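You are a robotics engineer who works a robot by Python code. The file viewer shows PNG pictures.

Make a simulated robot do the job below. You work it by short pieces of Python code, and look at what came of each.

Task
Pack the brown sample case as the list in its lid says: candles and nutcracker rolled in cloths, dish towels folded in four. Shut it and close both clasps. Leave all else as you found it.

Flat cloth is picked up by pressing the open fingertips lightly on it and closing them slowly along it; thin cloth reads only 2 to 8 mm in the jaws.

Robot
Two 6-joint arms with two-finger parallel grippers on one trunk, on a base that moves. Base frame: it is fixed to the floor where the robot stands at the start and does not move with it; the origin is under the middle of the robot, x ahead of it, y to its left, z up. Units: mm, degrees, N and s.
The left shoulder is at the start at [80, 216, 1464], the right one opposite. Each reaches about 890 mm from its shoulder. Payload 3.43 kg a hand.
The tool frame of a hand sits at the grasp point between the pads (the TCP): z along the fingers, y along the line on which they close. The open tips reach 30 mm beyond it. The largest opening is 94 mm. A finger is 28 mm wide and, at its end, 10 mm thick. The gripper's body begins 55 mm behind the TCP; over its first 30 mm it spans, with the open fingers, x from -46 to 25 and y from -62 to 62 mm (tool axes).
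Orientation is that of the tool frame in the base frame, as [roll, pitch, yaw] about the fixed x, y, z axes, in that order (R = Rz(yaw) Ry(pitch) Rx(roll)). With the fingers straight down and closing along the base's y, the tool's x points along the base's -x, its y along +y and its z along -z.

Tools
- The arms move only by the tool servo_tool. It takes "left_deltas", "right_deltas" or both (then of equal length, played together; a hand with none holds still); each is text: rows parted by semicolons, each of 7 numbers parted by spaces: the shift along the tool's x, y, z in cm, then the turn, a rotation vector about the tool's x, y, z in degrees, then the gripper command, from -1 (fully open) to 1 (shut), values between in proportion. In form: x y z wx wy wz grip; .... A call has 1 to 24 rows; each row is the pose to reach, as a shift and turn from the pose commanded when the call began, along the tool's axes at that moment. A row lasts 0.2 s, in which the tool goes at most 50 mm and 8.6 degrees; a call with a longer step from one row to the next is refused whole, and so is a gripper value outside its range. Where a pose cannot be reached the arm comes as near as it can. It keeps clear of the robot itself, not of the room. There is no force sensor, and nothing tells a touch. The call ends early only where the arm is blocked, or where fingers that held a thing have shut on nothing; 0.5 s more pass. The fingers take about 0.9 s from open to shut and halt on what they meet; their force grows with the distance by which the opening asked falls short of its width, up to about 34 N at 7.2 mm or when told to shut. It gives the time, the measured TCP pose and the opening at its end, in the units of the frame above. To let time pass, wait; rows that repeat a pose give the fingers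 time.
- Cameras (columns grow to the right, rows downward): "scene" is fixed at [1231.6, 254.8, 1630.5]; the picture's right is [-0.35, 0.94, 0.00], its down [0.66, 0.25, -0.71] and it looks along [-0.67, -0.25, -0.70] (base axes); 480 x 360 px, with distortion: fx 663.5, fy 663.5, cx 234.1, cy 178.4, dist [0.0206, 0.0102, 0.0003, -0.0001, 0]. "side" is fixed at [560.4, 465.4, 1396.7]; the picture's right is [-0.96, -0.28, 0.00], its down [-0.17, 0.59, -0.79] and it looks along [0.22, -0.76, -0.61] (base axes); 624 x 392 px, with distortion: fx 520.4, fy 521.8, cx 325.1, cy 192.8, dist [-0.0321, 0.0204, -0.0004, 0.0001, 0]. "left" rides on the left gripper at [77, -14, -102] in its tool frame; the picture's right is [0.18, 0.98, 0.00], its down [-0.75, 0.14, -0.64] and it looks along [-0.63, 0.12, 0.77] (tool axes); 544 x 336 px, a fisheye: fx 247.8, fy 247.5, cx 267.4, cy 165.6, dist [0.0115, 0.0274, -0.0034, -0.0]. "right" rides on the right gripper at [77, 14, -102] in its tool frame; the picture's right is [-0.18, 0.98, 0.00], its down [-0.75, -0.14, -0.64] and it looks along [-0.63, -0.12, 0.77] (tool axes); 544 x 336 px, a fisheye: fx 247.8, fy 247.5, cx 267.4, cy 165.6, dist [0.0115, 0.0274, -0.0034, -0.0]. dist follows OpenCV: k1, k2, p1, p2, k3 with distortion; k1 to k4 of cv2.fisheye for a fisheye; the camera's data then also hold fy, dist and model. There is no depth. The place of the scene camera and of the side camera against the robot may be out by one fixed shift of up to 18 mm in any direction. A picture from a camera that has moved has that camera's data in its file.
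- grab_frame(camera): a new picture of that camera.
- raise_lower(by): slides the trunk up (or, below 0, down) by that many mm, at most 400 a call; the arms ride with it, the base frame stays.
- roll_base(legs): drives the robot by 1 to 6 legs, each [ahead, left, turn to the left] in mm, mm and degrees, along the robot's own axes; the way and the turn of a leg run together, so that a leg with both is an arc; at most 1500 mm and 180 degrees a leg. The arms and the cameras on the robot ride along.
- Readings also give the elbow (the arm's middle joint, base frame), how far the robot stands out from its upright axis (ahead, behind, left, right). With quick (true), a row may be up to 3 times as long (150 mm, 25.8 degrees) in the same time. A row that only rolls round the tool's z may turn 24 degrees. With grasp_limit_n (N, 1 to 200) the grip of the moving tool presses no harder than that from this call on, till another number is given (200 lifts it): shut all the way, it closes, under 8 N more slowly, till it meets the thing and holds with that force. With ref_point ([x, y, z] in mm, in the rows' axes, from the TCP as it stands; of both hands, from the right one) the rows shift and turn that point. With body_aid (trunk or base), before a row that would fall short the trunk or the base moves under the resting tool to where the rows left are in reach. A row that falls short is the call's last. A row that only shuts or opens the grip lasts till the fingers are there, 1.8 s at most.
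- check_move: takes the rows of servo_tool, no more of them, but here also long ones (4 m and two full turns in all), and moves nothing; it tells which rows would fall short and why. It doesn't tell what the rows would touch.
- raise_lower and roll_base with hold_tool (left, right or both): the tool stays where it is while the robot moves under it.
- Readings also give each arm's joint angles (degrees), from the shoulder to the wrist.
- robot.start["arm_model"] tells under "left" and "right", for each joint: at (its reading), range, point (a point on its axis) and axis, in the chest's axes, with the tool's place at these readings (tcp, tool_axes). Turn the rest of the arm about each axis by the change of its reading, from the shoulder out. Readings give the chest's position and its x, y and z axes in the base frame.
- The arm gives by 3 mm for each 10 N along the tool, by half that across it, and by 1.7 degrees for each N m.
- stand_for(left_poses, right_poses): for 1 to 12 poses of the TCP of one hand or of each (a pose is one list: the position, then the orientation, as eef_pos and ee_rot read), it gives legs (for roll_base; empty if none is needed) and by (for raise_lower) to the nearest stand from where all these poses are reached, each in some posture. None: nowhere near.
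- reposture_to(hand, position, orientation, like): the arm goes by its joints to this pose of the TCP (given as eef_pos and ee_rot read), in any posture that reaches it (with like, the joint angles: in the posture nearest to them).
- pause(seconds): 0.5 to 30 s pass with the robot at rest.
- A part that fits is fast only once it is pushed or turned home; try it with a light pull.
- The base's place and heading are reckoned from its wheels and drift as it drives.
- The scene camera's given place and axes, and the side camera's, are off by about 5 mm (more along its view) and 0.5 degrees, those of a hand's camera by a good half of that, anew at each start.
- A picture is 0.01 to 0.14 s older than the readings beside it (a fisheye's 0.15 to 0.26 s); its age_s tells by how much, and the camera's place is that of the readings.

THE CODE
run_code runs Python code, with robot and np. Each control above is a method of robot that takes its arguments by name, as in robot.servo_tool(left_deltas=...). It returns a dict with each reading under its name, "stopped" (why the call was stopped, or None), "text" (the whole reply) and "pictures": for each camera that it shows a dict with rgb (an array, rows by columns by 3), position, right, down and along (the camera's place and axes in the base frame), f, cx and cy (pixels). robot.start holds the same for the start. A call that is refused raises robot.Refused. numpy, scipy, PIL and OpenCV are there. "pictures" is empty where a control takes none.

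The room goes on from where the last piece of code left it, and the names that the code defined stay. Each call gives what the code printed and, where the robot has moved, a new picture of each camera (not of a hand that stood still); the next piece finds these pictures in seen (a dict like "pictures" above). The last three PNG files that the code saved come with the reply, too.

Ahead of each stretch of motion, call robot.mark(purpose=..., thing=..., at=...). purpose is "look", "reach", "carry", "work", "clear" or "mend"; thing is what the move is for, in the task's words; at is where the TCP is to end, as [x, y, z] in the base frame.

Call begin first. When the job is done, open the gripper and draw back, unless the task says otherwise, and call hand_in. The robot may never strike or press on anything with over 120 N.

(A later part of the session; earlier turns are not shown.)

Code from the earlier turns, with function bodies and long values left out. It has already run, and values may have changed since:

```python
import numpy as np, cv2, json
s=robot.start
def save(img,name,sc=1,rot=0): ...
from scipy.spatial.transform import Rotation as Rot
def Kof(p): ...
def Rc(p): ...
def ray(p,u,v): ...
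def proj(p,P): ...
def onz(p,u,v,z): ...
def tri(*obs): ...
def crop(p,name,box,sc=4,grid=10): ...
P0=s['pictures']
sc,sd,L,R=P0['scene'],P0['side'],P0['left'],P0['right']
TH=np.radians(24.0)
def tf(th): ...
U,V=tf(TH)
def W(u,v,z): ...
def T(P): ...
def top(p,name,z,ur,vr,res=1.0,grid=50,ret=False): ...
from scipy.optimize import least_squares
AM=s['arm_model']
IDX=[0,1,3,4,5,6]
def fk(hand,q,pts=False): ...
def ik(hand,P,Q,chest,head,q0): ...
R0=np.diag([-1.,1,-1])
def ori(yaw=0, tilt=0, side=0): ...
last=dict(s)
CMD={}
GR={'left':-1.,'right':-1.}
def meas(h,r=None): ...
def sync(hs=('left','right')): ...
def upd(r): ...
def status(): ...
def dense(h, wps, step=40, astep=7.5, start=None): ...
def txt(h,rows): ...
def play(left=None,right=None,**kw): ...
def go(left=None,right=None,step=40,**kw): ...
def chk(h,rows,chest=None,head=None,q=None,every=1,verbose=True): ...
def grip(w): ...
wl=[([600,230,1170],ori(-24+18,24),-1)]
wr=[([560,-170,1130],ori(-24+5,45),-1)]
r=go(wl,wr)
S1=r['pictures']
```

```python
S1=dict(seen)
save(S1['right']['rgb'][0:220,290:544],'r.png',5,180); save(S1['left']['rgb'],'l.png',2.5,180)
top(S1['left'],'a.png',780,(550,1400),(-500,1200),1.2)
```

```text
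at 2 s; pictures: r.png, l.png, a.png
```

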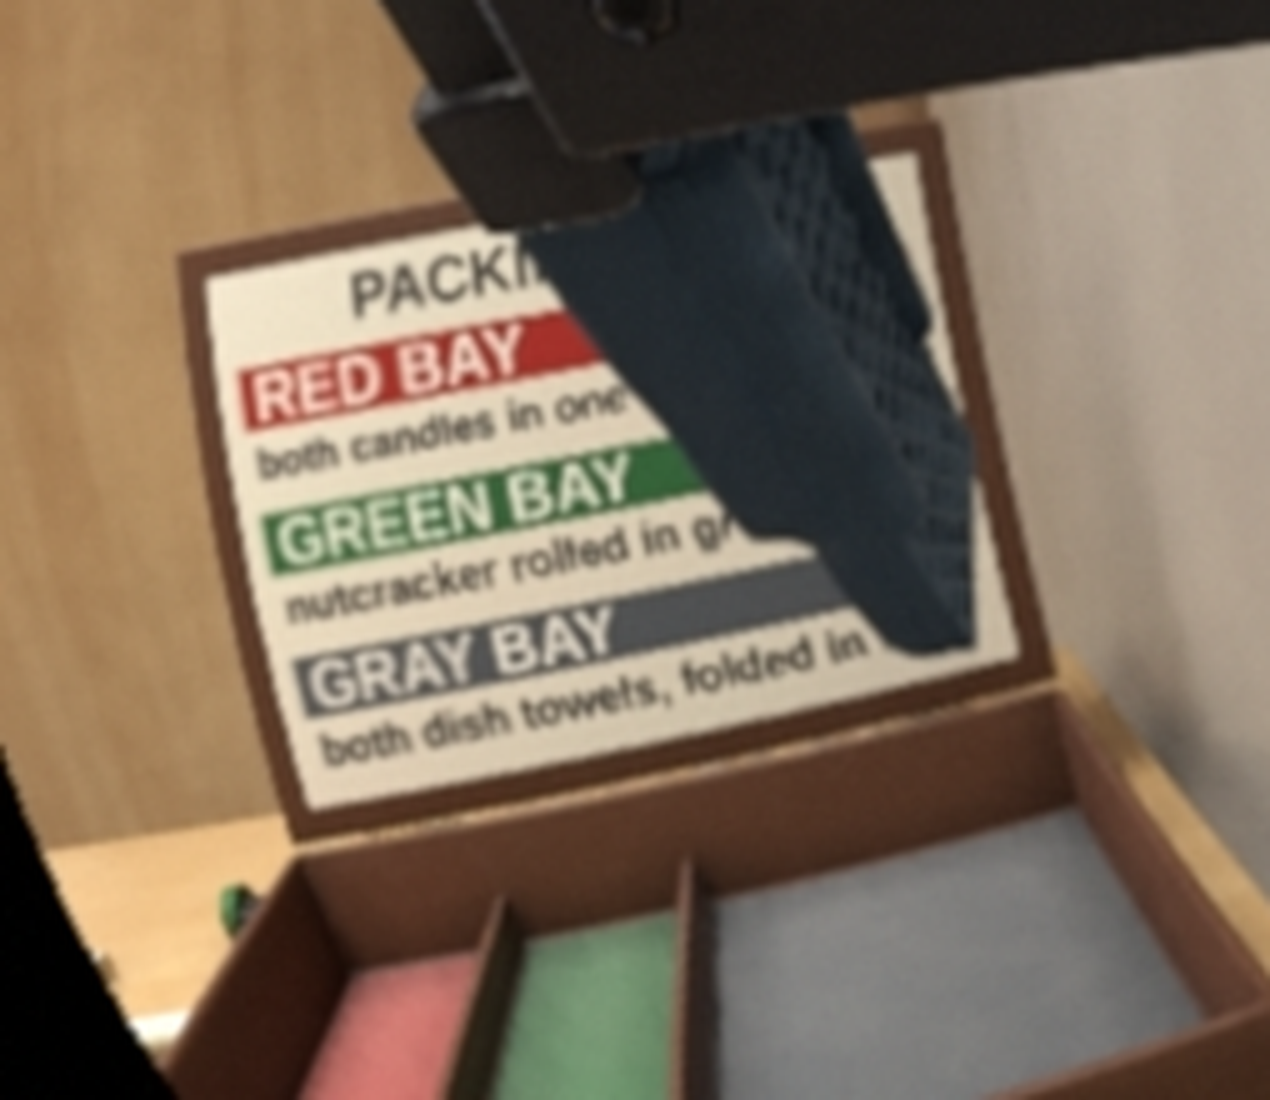

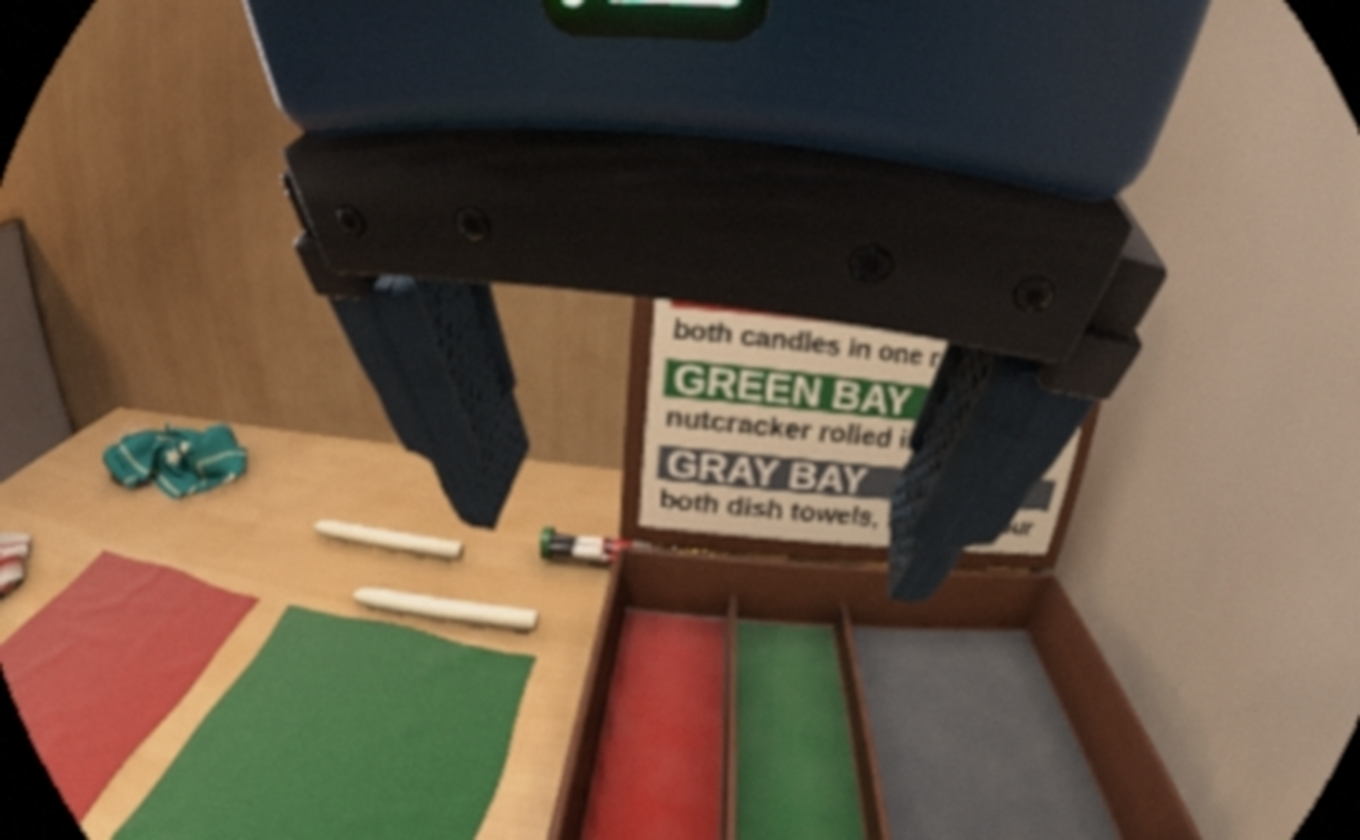

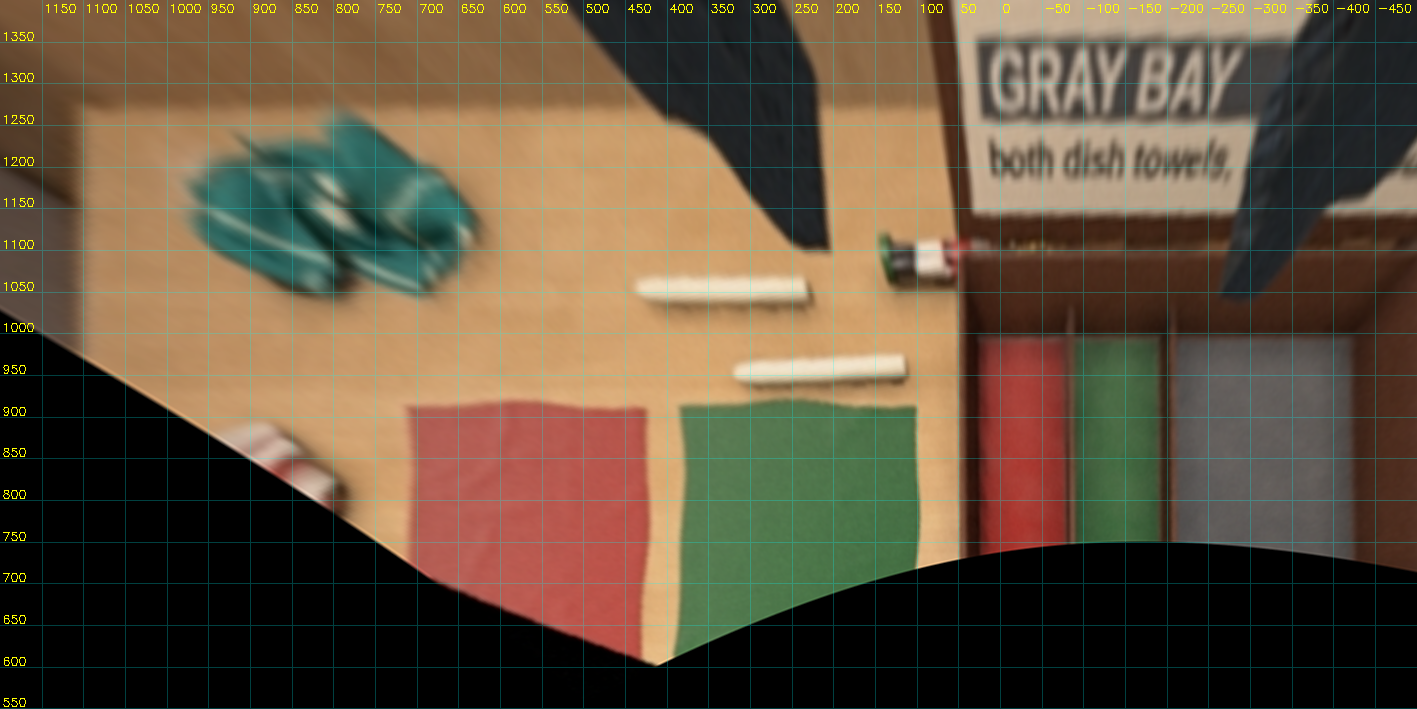

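```python
def base_leg(u,v,head=24.0):
    x,y,h=last['robot x, y, heading']; d=W(u,v,0)[:2]-[x,y]; hr=np.radians(h)
    d=np.array([[np.cos(hr),np.sin(hr)],[-np.sin(hr),np.cos(hr)]])@d; th=np.radians(head-h)
    if abs(th)>1e-4:
        M=np.array([[np.sin(th),-(1-np.cos(th))],[1-np.cos(th),np.sin(th)]])/th; d=np.linalg.solve(M,d)
    return [round(float(d[0]),1),round(float(d[1]),1),round(float(np.degrees(th)),2)]
def drive(u,v,head=24.0,**kw):
    r=robot.roll_base(legs=[base_leg(u,v,head)],**kw); upd(r); sync()
    if r['stopped']: print(r['text'])
    return r
def grab(c):
    r=robot.grab_frame(camera=c); return r['pictures'][c]
robot.mark(purpose='reach',thing='candles',at=W(900,310,1130).round().tolist())
drive(70,30); status()
S2={c:grab(c) for c in('left','right')}
save(S2['right']['rgb'][20:240,140:400],'r.png',4,180)
top(S2['left'],'a.png',780,(550,1400),(-500,1200),1.2)
```

```text
left T [ 669.5  254.2 1169.2] cmd [ 669.5  254.2 1169.2] rot err 0.0 w 94.0 q [-1.4, 26.2, 0.0, 109.7, -8.3, -112.9, 14.5]
right T [ 624.8 -145.3 1129.9] cmd [ 624.8 -145.3 1129.9] rot err 0.0 w 94.0 q [-5.7, 4.6, 0.0, 124.0, -0.6, -83.7, 0.8]
base T [67.9 32.6] head 23.4 chest z 1464.2 t 4.1 stopped None
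at 4 s; pictures: scene, right, left, side, r.png, a.png
```

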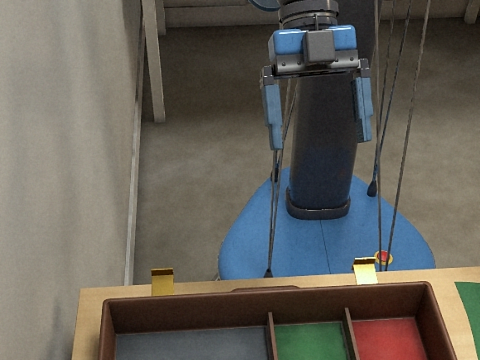

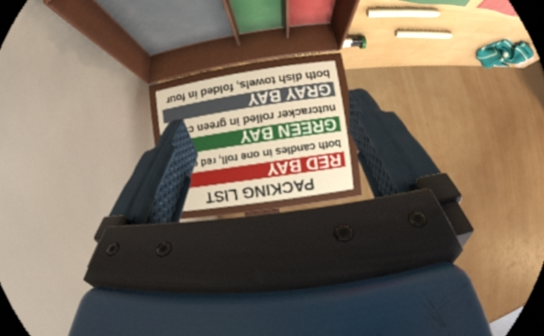

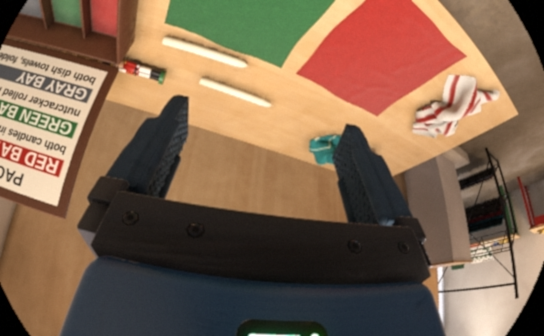

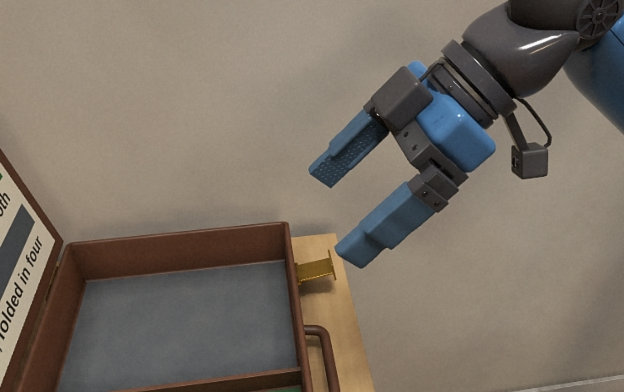

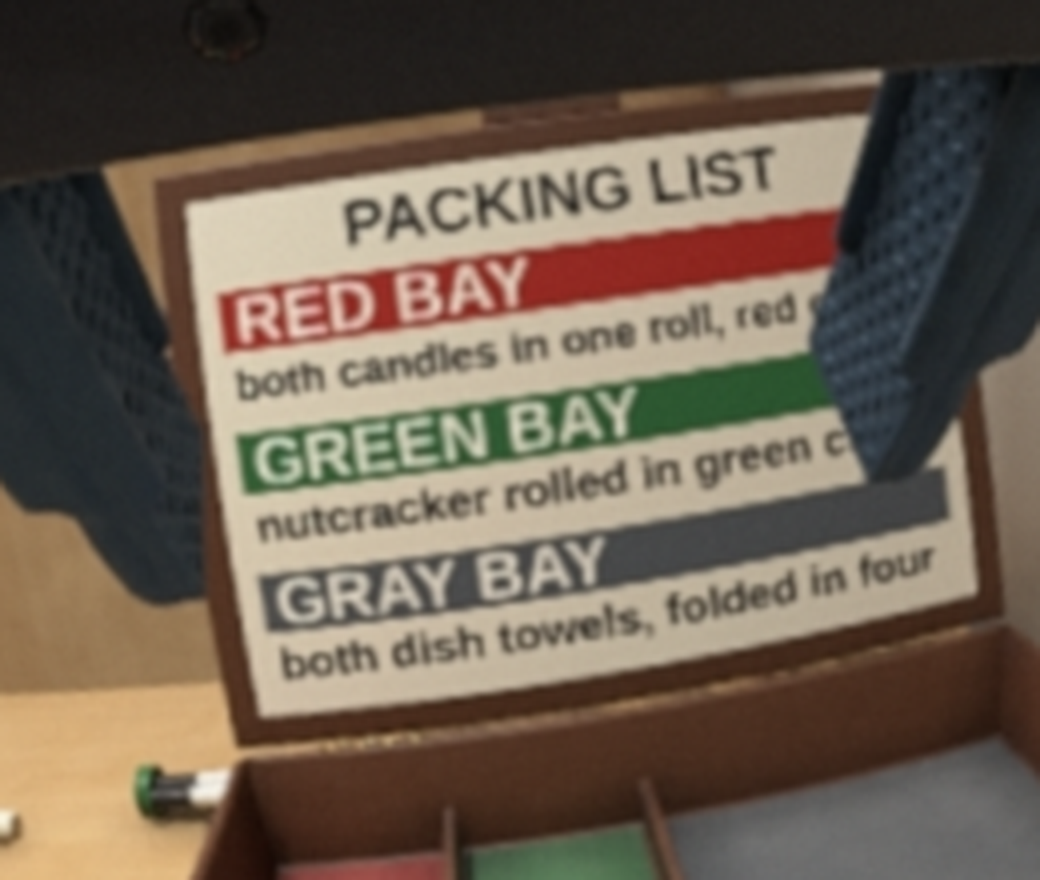

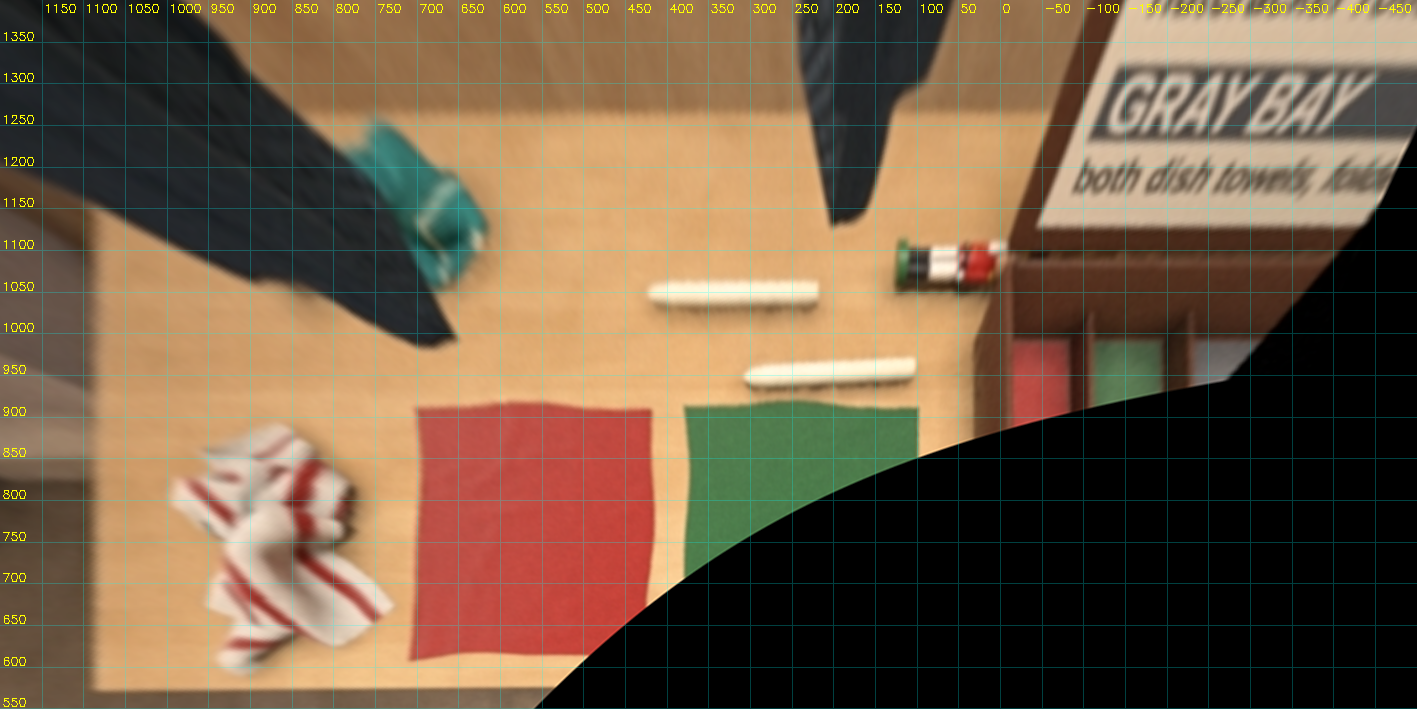

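```python
def t2p(p,u,v,z=780): return (p,*proj(p,W(u,v,z))[0])
# matches read off the top views (z=780)
for name,obs in [('green FL',[t2p(P0['left'],918,387),t2p(S1['left'],912,385),t2p(S2['left'],912,379)]),
                 ('red FR',[t2p(P0['left'],916,426),t2p(S1['left'],909,425),t2p(S2['left'],908,418)]),
                 ('green FR',[t2p(S1['left'],912,101),t2p(S2['left'],910,99)]),
                 ('candle1 tip',[t2p(P0['left'],967,327),t2p(S1['left'],953,320),t2p(S2['left'],948,306)]),
                 ('candle2 tip',[t2p(P0['left'],1069,448),t2p(S1['left'],1054,438),t2p(S2['left'],1049,423)])]:
    X,e=tri(*obs); print(name,T(X).round(1),e)
for cz in (1380,1330,1300):
  for bu in (330,360,390):
    ch=W(bu,480,cz); o=[]
    for h,u,v,z,yaw,tl in [('right',1035,320,815,90,0),('right',945,205,815,90,0),('right',630,490,810,90,0),('left',630,640,810,-90,0),('right',630,490,980,90,0),('left',900,640,900,-90,0)]:
        q0=[0,20,0,80,0,-100,yaw*(-1)]
        q,e=ik(h,W(u,v,z),ori(yaw,tl),ch,24,q0); o.append(e)
    print(cz,bu,o)
```

```text
green FL [905.6 375.9 788.5] [[0.5, -0.4], [-0.5, 0.1], [0.0, 0.0]]
red FR [902.4 414.  788.8] [[0.8, -0.7], [-0.7, 0.0], [-0.2, 0.3]]
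green FR [907.6  99.8 784.1] [[0.1, -0.3], [-0.2, 0.2]]
candle1 tip [932.2 301.  801.5] [[0.8, -0.8], [-0.6, -0.3], [-0.5, 0.7]]
candle2 tip [1027.4  412.8  802.1] [[0.5, -0.4], [-0.4, -0.3], [-0.2, 0.5]]
1380 330 [34.4, 0.0, 0.0, 165.8, 47.7, 126.5]
1380 360 [12.1, 0.0, 0.0, 141.5, 47.4, 80.3]
1380 390 [0.0, 0.0, 0.0, 117.2, 46.3, 352.7]
1330 330 [13.9, 0.0, 0.0, 174.1, 82.1, 77.4]
1330 360 [0.0, 0.0, 0.0, 149.9, 81.6, 386.1]
1330 390 [0.0, 0.0, 0.0, 125.9, 80.3, 360.9]
1300 330 [3.0, 0.0, 0.0, 179.3, 102.7, 461.8]
1300 360 [0.0, 0.0, 0.0, 155.3, 102.0, 390.0]
1300 390 [0.0, 0.0, 0.0, 131.4, 100.6, 364.5]
at 4 s; pictures: none, as the robot has not moved
```

```python
def ik0(h,P,Q,chest=None,head=None):
    chest=np.array(last['chest position']) if chest is None else chest; head=last['robot x, y, heading'][2] if head is None else head
    sg=1 if h=='left' else -1
    C=Rot.from_euler('z',head,degrees=True).as_matrix(); Pc=C.T@(np.array(P)-205*Q[:,2]-chest); yv=C.T@Q[:,1]
    yaw=np.degrees(np.arctan2(-yv[0],yv[1])); j1=np.degrees(np.arctan2(Pc[1]-sg*216,Pc[0]-80))
    return ik(h,P,Q,chest,head,[sg*j1,25,0,75,0,-90,sg*(((yaw-j1)+180)%360-180)])
drive(360,480); upd(robot.raise_lower(by=-110)); sync(); status()
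S3={c:grab(c) for c in('left','right')}
ZT=786
top(S3['left'],'a.png',ZT,(700,1400),(0,1200),1.0); top(S3['right'],'b.png',ZT,(700,1400),(-200,1000),1.0)
```

```text
left T [ 958.1  693.3 1060.9] cmd [ 958.1  693.3 1060.9] rot err 0.0 w 94.0 q [-1.4, 26.3, 0.0, 109.7, -8.3, -113.1, 14.4]
right T [ 918.6  293.3 1021.2] cmd [ 918.6  293.3 1021.2] rot err 0.0 w 94.0 q [-5.7, 4.7, 0.0, 124.1, -0.6, -83.9, 0.7]
base T [354.7 458.9] head 24.3 chest z 1354.0 t 9.5 stopped None
at 10 s; pictures: scene, right, left, side, a.png, b.png
```

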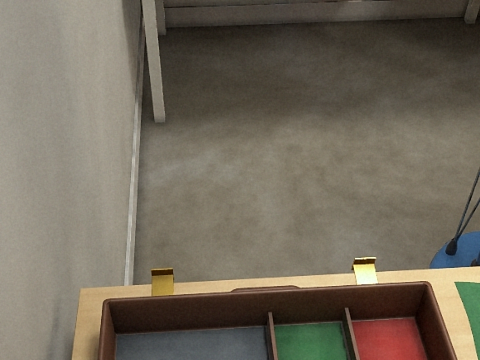

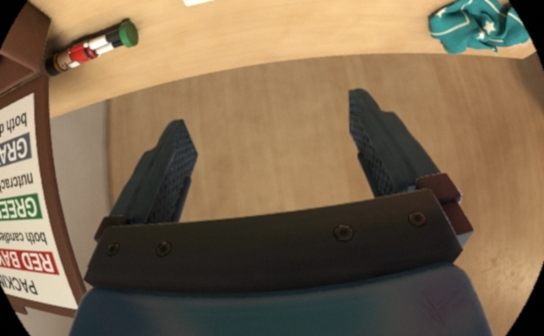

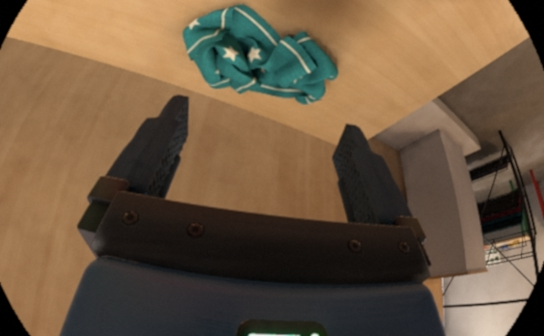

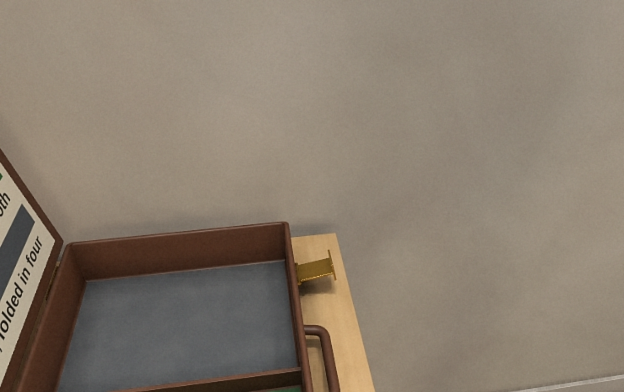

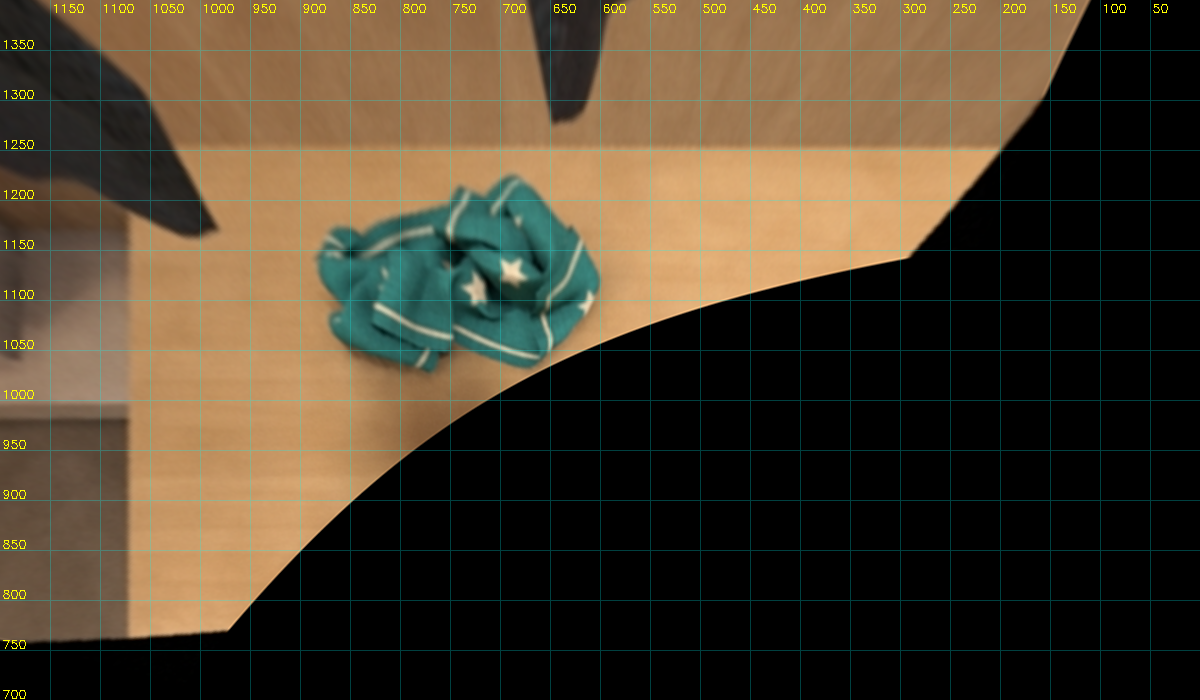

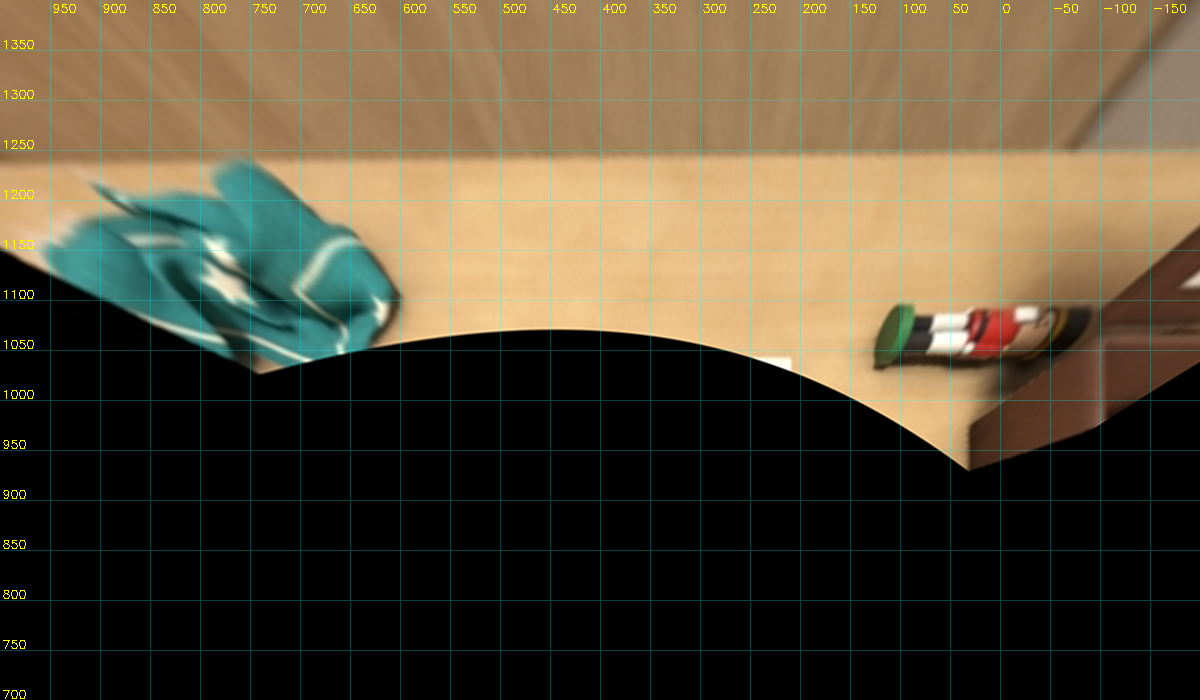

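```python
wr=[(W(934,205,915),ori(90),grip(56))]; wl=[(W(850,740,930),ori(-90),grip(50))]
print(chk('left',dense('left',wl),every=4),chk('right',dense('right',wr),every=4))
```

```text
left 0 [ 951.  696. 1052.] [  -0.5   25.1    0.   110.2   -6.  -113.     7.3] 0.0
left 4 [ 922.  709. 1017.] [   3.9   20.9    0.   110.9    1.5 -114.5  -22. ] 0.0
left 8 [893. 721. 982.] [   6.9   17.2    0.   109.     4.5 -115.   -52.2] 8.6
left 12 [864. 734. 947.] [   8.1   14.     0.   106.1    2.5 -115.   -83. ] 17.4
left 14 [850. 740. 930.] [   8.2   12.5    0.   104.9   -0.  -115.   -98.5] 18.7
right 0 [ 920.  287. 1013.] [ -2.8   5.7   0.  122.6   3.6 -86.3  -7.7] 0.0
right 4 [925. 259. 980.] [  4.1  12.    0.  112.9  12.5 -98.  -38.4] 0.0
right 8 [929. 232. 948.] [   6.1   19.     0.   100.    10.2 -107.3  -66.9] 0.0
right 12 [934. 205. 915.] [   5.2   25.     0.    85.9   -0.  -110.9  -94.9] 0.0
18.7 0
at 10 s; pictures: none, as the robot has not moved
```

```python
def O(yaw=0,lu=0,lv=0):
    # lu: fingers point toward +U ; lv: fingers point toward +V
    return Rot.from_rotvec(-V*np.radians(lu)).as_matrix()@Rot.from_rotvec(U*np.radians(lv)).as_matrix()@ori(yaw)
def minlean(h,P,yaw,lv=0,chest=None):
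    for lu in range(0,60,3):
        q,e=ik0(h,P,O(yaw,lu,lv),chest)
        if e<0.5 and q[5]>-113.5: return lu
    return None
wl=[(W(850,740,920),O(-90,10),grip(50))]
print(chk('left',dense('left',wl),verbose=False))
robot.mark(purpose='reach',thing='candles',at=W(934,205,915).round().tolist())
go(wl,wr); status()
S4={c:grab(c) for c in('left','right')}
top(S4['left'],'a.png',ZT,(550,1150),(250,850),0.7); top(S4['right'],'b.png',ZT+11,(700,1200),(50,600),0.6)
```

```text
0
left T [849.7 739.9 919.1] cmd [850. 740. 920.] rot err 0.1 w 49.9 q [9.2, 7.6, 0.0, 111.3, 1.6, -109.0, -98.6]
right T [933.4 205.2 914.1] cmd [934. 205. 915.] rot err 0.2 w 55.9 q [5.0, 24.9, 0.0, 85.9, 0.2, -110.8, -94.7]
base T [354.6 458.9] head 24.3 chest z 1354.0 t 13.4 stopped None
at 13 s; pictures: scene, right, left, side, a.png, b.png
```

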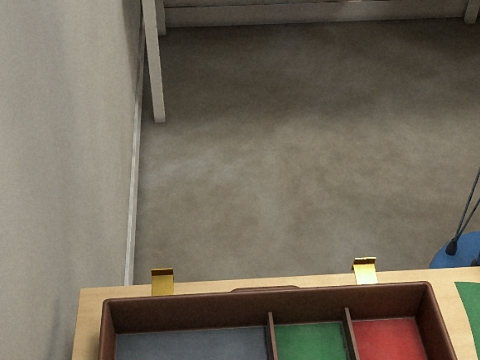

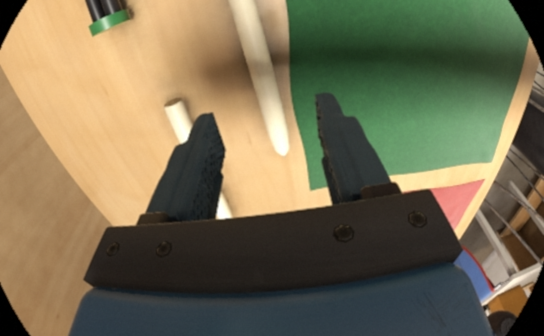

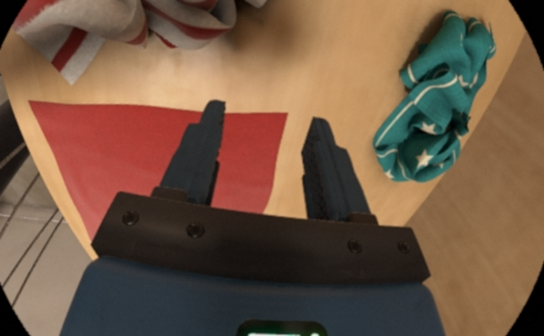

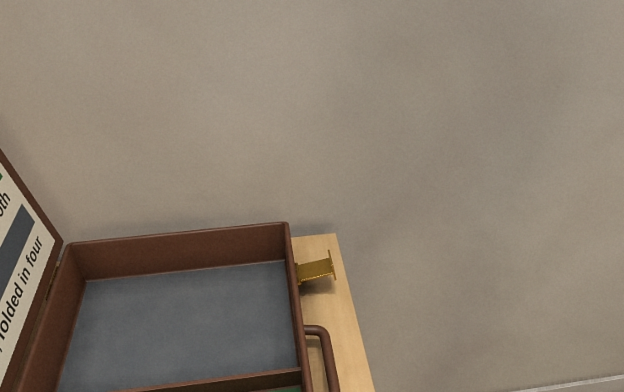

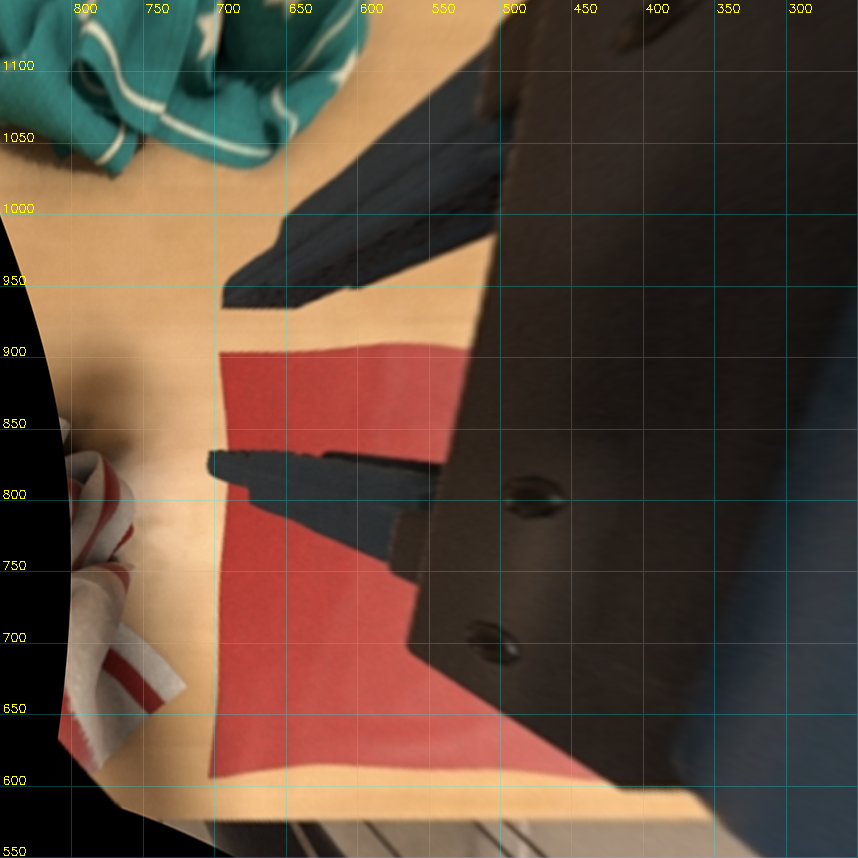

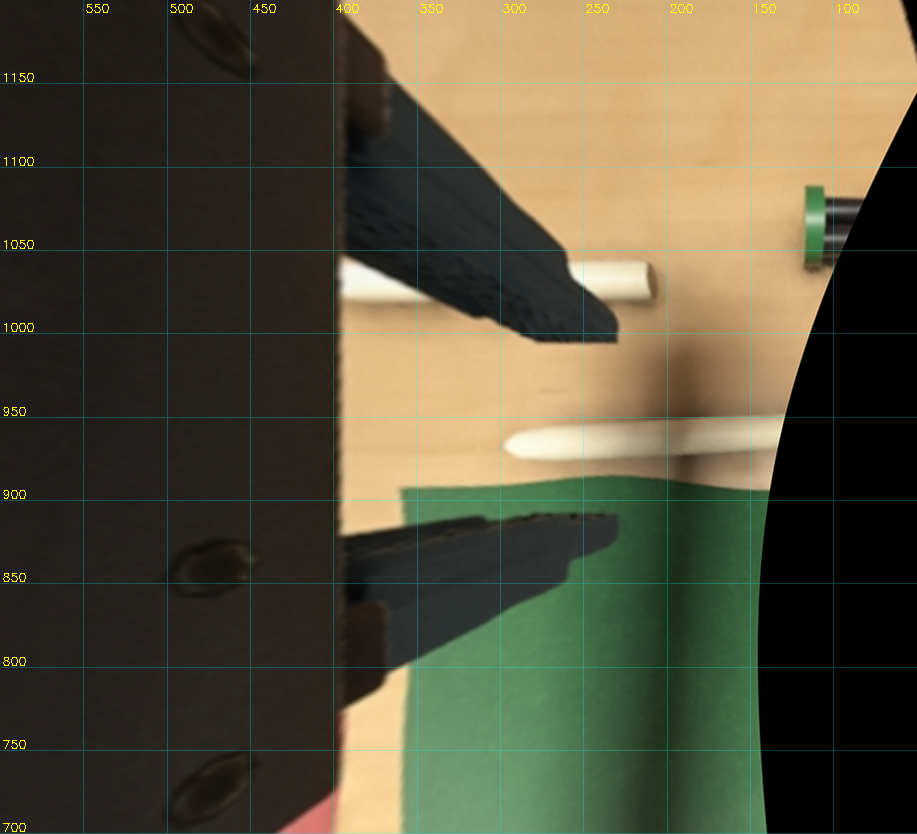

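```python
def planez(pa,pb,ur,vr,zs,res=1.0):
    out=[]
    for z in zs:
        a=top(pa,None,z,ur,vr,res,0,True).astype(np.float32).mean(2); b=top(pb,None,z,ur,vr,res,0,True).astype(np.float32).mean(2)
        a=cv2.GaussianBlur(a,(0,0),1.5)-cv2.GaussianBlur(a,(0,0),8); b=cv2.GaussianBlur(b,(0,0),1.5)-cv2.GaussianBlur(b,(0,0),8)
        out.append((z,round(float((a*b).sum()/np.sqrt((a*a).sum()*(b*b).sum())),3)))
    return out
print(planez(S3['left'],S4['left'],(1225,1280),(700,900),range(776,798,2)))
X,e=tri(t2p(S3['left'],1028,771,786),t2p(S4['left'],1026,769,786)); print(T(X),e)
X,e=tri(t2p(S1['left'],914,713),t2p(S2['left'],910,702),t2p(S4['left'],904,696,786)); print(T(X),e)
X,e=tri(t2p(S2['left'],607,709),t2p(S4['left'],605,704,786)); print(T(X),e)
X,e=tri(t2p(P0['left'],918,387),t2p(S1['left'],912,385),t2p(S2['left'],912,379),t2p(S4['right'],907,360,797)); print(T(X),e)
X,e=tri(t2p(S3['right'],1042,208,786),t2p(S4['right'],1042,213,797)); print(T(X),e)
```

```text
[(776, 0.165), (778, 0.223), (780, 0.318), (782, 0.425), (784, 0.523), (786, 0.578), (788, 0.602), (790, 0.595), (792, 0.532), (794, 0.362), (796, 0.205)]
[1026.07483777  769.70199902  787.4       ] [[-0.0, -0.8], [1.0, -0.0]]
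[904.702844   695.99623853 787.9       ] [[-0.2, -0.7], [0.4, 0.5], [1.0, 0.9]]
[605.76956931 703.64458991 785.7       ] [[0.4, 0.0], [0.8, 0.1]]
[906.46305653 375.90713898 786.7       ] [[-0.0, -0.7], [-0.9, -0.2], [-0.1, -0.2], [0.2, 2.5]]
[1039.56897668  211.66894604  793.8       ] [[1.9, 2.3], [2.6, -3.1]]
at 13 s; pictures: none, as the robot has not moved
```

```python
robot.mark(purpose='reach',thing='first candle',at=W(938,200,820).round().tolist())
q=O(92.9)
go(right=[(W(938,200,860),q,grip(42)),(W(938,200,820.5),q,grip(42),20)])
pa=grab('right')
go(right=[(None,None,1)],grasp_limit_n=12); status()
top(pa,'a.png',ZT+10,(850,1100),(100,350),0.3,25)
```

```text
left T [849.9 739.8 919.1] cmd [850. 740. 920.] rot err 0.1 w 49.9 q [9.2, 7.6, 0.0, 111.3, 1.6, -109.0, -98.6]
right T [936.9 199.7 819.5] cmd [938.  200.  820.5] rot err 0.3 w 21.1 q [5.5, 24.1, 0.0, 70.2, 0.2, -94.4, -98.2]
base T [354.6 458.9] head 24.3 chest z 1354.0 t 16.9 stopped None
at 17 s; pictures: scene, right, side, a.png
```

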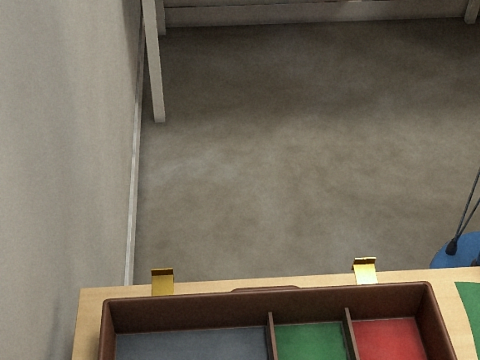

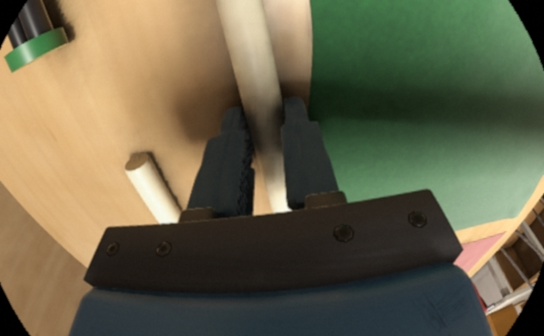

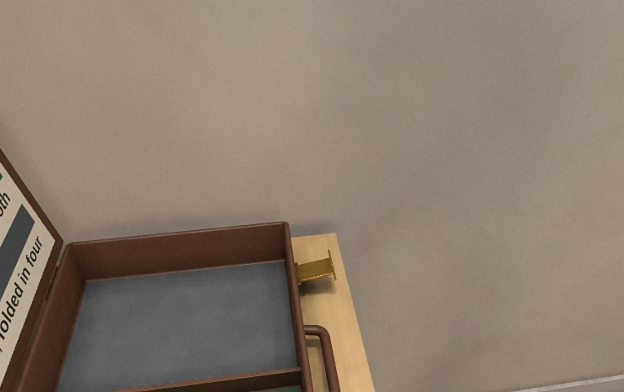

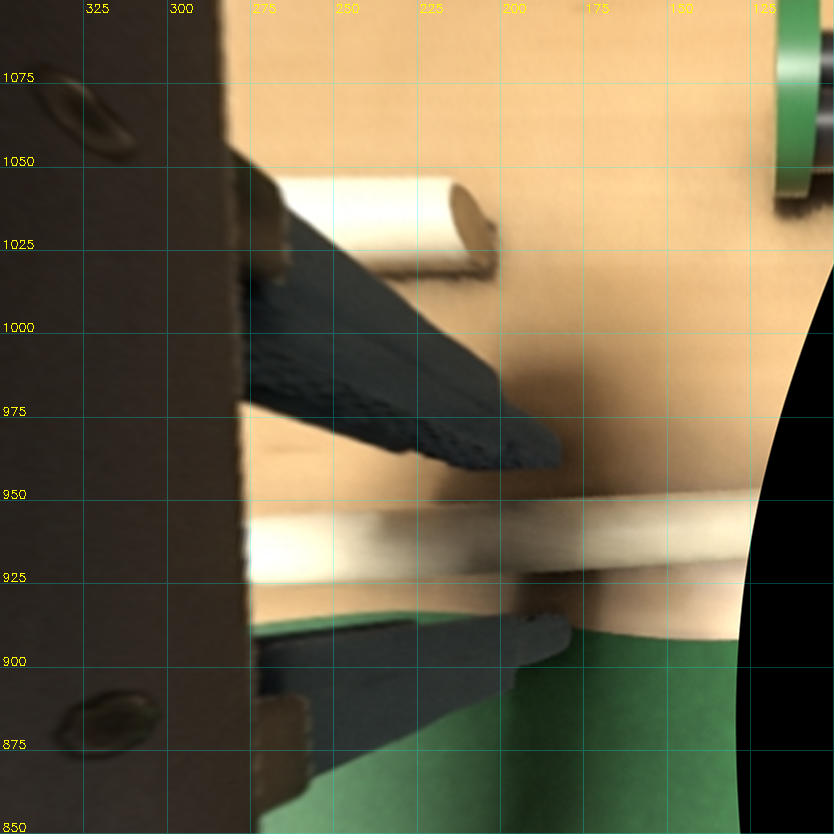

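```python
robot.mark(purpose='carry',thing='first candle onto the red cloth',at=W(821,557,822).round().tolist())
wr=[(W(936,205,850),None,None,30),(W(915,270,870),O(92)),(W(835,520,870),O(90)),(W(821,557,845),O(90)),(W(821,557,822.5),O(90),None,12)]
print(chk('right',dense('right',wr),verbose=False))
go(right=wr)
robot.mark(purpose='clear',thing='first candle',at=W(821,557,865).round().tolist())
go(right=[(None,None,grip(34)),(W(821,557,865),None,grip(40),25)])
pb=grab('right')
robot.mark(purpose='reach',thing='second candle',at=W(1032,309,870).round().tolist())
wr=[(W(860,510,885),None,grip(44)),(W(1020,325,885),O(90,3)),(W(1032,309,870),O(90,3))]
print(chk('right',dense('right',wr),verbose=False))
go(right=wr); status()
pc=grab('right'); pl=grab('left')
top(pb,'a.png',ZT+12,(700,950),(450,720),0.35,25); top(pc,'b.png',ZT+11,(900,1150),(200,470),0.35,25); top(pl,'c.png',ZT+12,(600,950),(450,750),0.5,25)
```

```text
0
0
left T [849.3 739.6 919.4] cmd [850. 740. 920.] rot err 0.1 w 49.9 q [9.2, 7.6, 0.0, 111.4, 1.6, -109.1, -98.5]
right T [1031.4  308.8  869.4] cmd [1032.  309.  870.] rot err 0.3 w 44.2 q [-5.9, 41.5, 0.0, 49.3, -0.1, -87.9, -84.2]
base T [354.6 458.9] head 24.3 chest z 1354.0 t 24.2 stopped None
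at 24 s; pictures: scene, right, side, a.png, b.png, c.png
```

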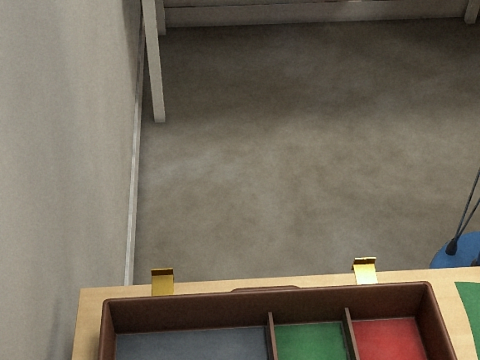

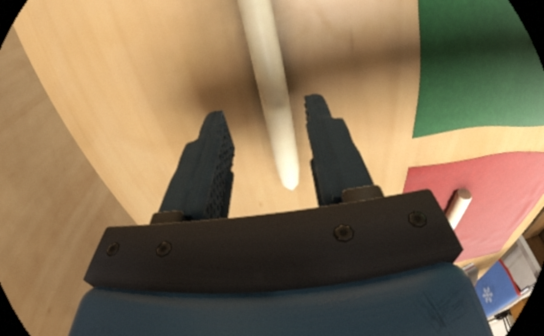

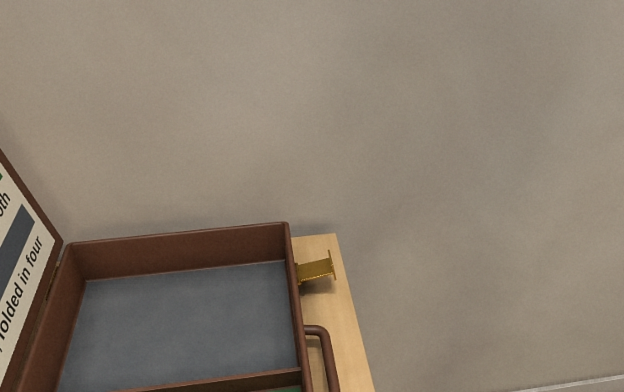

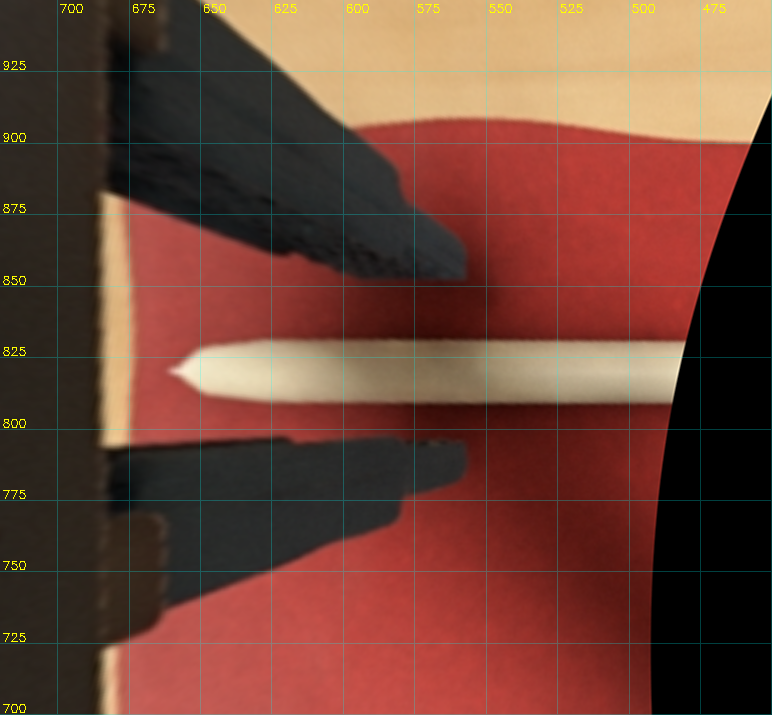

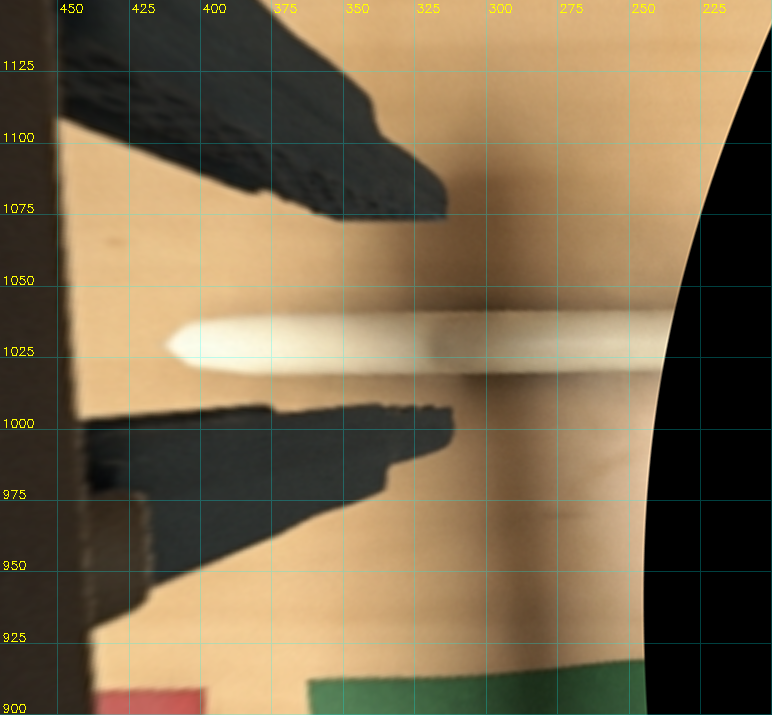

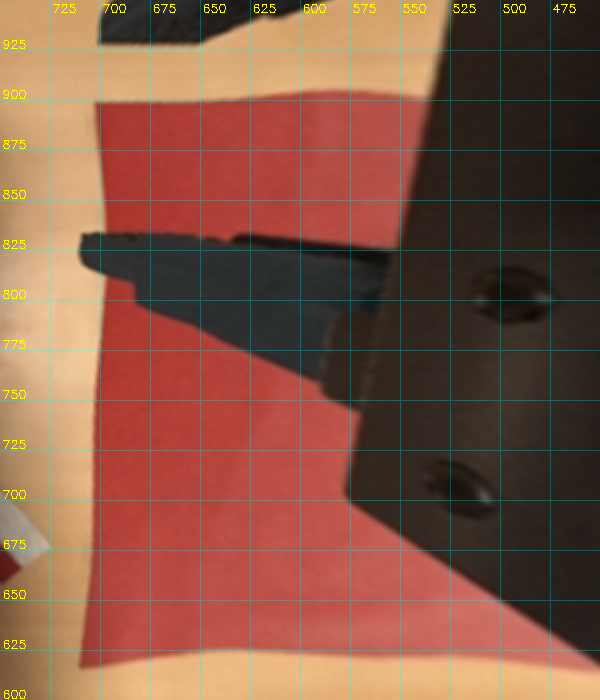

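```python
robot.mark(purpose='reach',thing='second candle',at=W(1031,310,821).round().tolist())
go(right=[(W(1030,310,821),O(90.6,3),grip(42),20)])
go(right=[(None,None,1)],grasp_limit_n=12); print(last['right_width'])
if last['right_width']>15:
    robot.mark(purpose='carry',thing='second candle onto the red cloth',at=W(783,559,823).round().tolist())
    wr=[(W(1028,313,855),None,None,30),(W(990,360,875),O(90,2)),(W(800,535,875),O(90,3)),(W(783,559,855),O(90)),(W(783,559,823),O(90),None,12)]
    print(chk('right',dense('right',wr),verbose=False))
    go(right=wr)
    go(right=[(None,None,grip(28)),(W(783,559,850),None,grip(28),15),(W(801,559,853),None,grip(76),-2)]); status()
    pb=grab('right'); top(pb,'a.png',ZT+12,(700,950),(450,720),0.35,25)
```

```text
21.1
0
left T [849.6 739.6 919.3] cmd [850. 740. 920.] rot err 0.1 w 49.9 q [9.2, 7.6, 0.0, 111.4, 1.6, -109.1, -98.5]
right T [799.7 559.  852.8] cmd [801. 559. 853.] rot err 0.2 w 76.0 q [-40.7, 19.9, 0.0, 82.5, 0.2, -102.3, -49.3]
base T [354.7 458.9] head 24.3 chest z 1354.0 t 32.8 stopped None
at 33 s; pictures: scene, right, side, a.png
```

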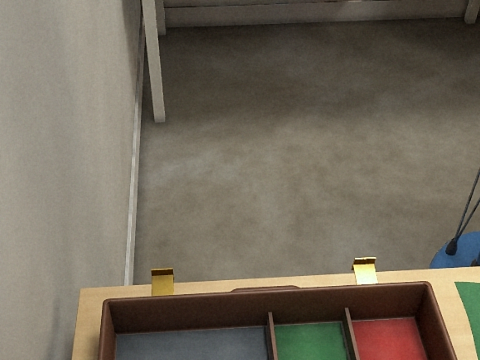

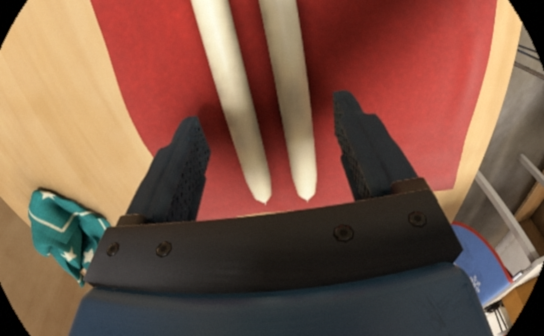

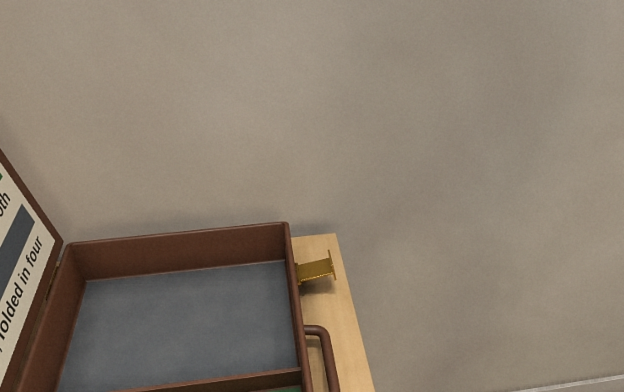

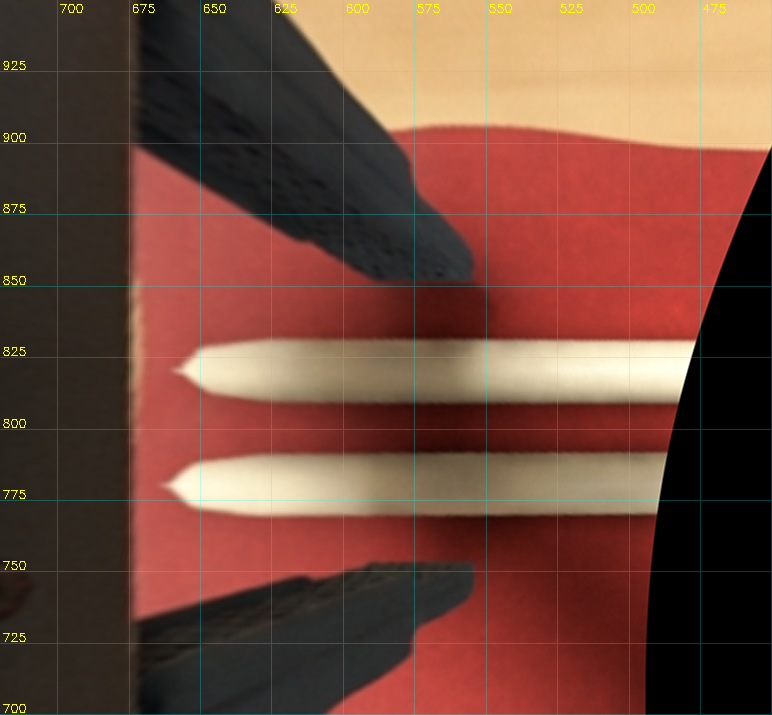

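```python
robot.mark(purpose='work',thing='candles, pushed together',at=W(801,559,823).round().tolist())
go(right=[(W(801,559,823),None,None,20),(None,None,grip(60),-2),(None,None,grip(44),-3)]); print(last['right_width'])
robot.mark(purpose='reach',thing='far edge of the red cloth',at=W(890,470,845).round().tolist())
wr=[(None,None,grip(52)),(W(801,559,860),None,None,25),(W(890,472,850),O(90),grip(32))]
wl=[(W(860,725,905),O(-90,9),None,-3),(W(890,636,850),O(-90),grip(32),-4)]
print(chk('right',dense('right',wr),verbose=False),chk('left',dense('left',wl),verbose=False))
go(wl,wr); status()
pl,pr=grab('left'),grab('right')
top(pl,'a.png',ZT+1,(750,1000),(450,750),0.35,25); top(pr,'b.png',ZT+1,(750,1000),(370,670),0.35,25)
```

```text
46.4
0 0
left T [889.2 635.3 849.7] cmd [890. 636. 850.] rot err 0.2 w 31.9 q [-5.6, 16.0, 0.0, 87.7, -0.1, -103.5, -84.4]
right T [888.7 471.6 850. ] cmd [890. 472. 850.] rot err 0.3 w 34.4 q [-26.3, 24.6, 0.0, 74.8, 0.2, -99.6, -63.6]
base T [354.7 458.9] head 24.3 chest z 1354.0 t 38.0 stopped None
at 38 s; pictures: scene, right, left, side, a.png, b.png
```

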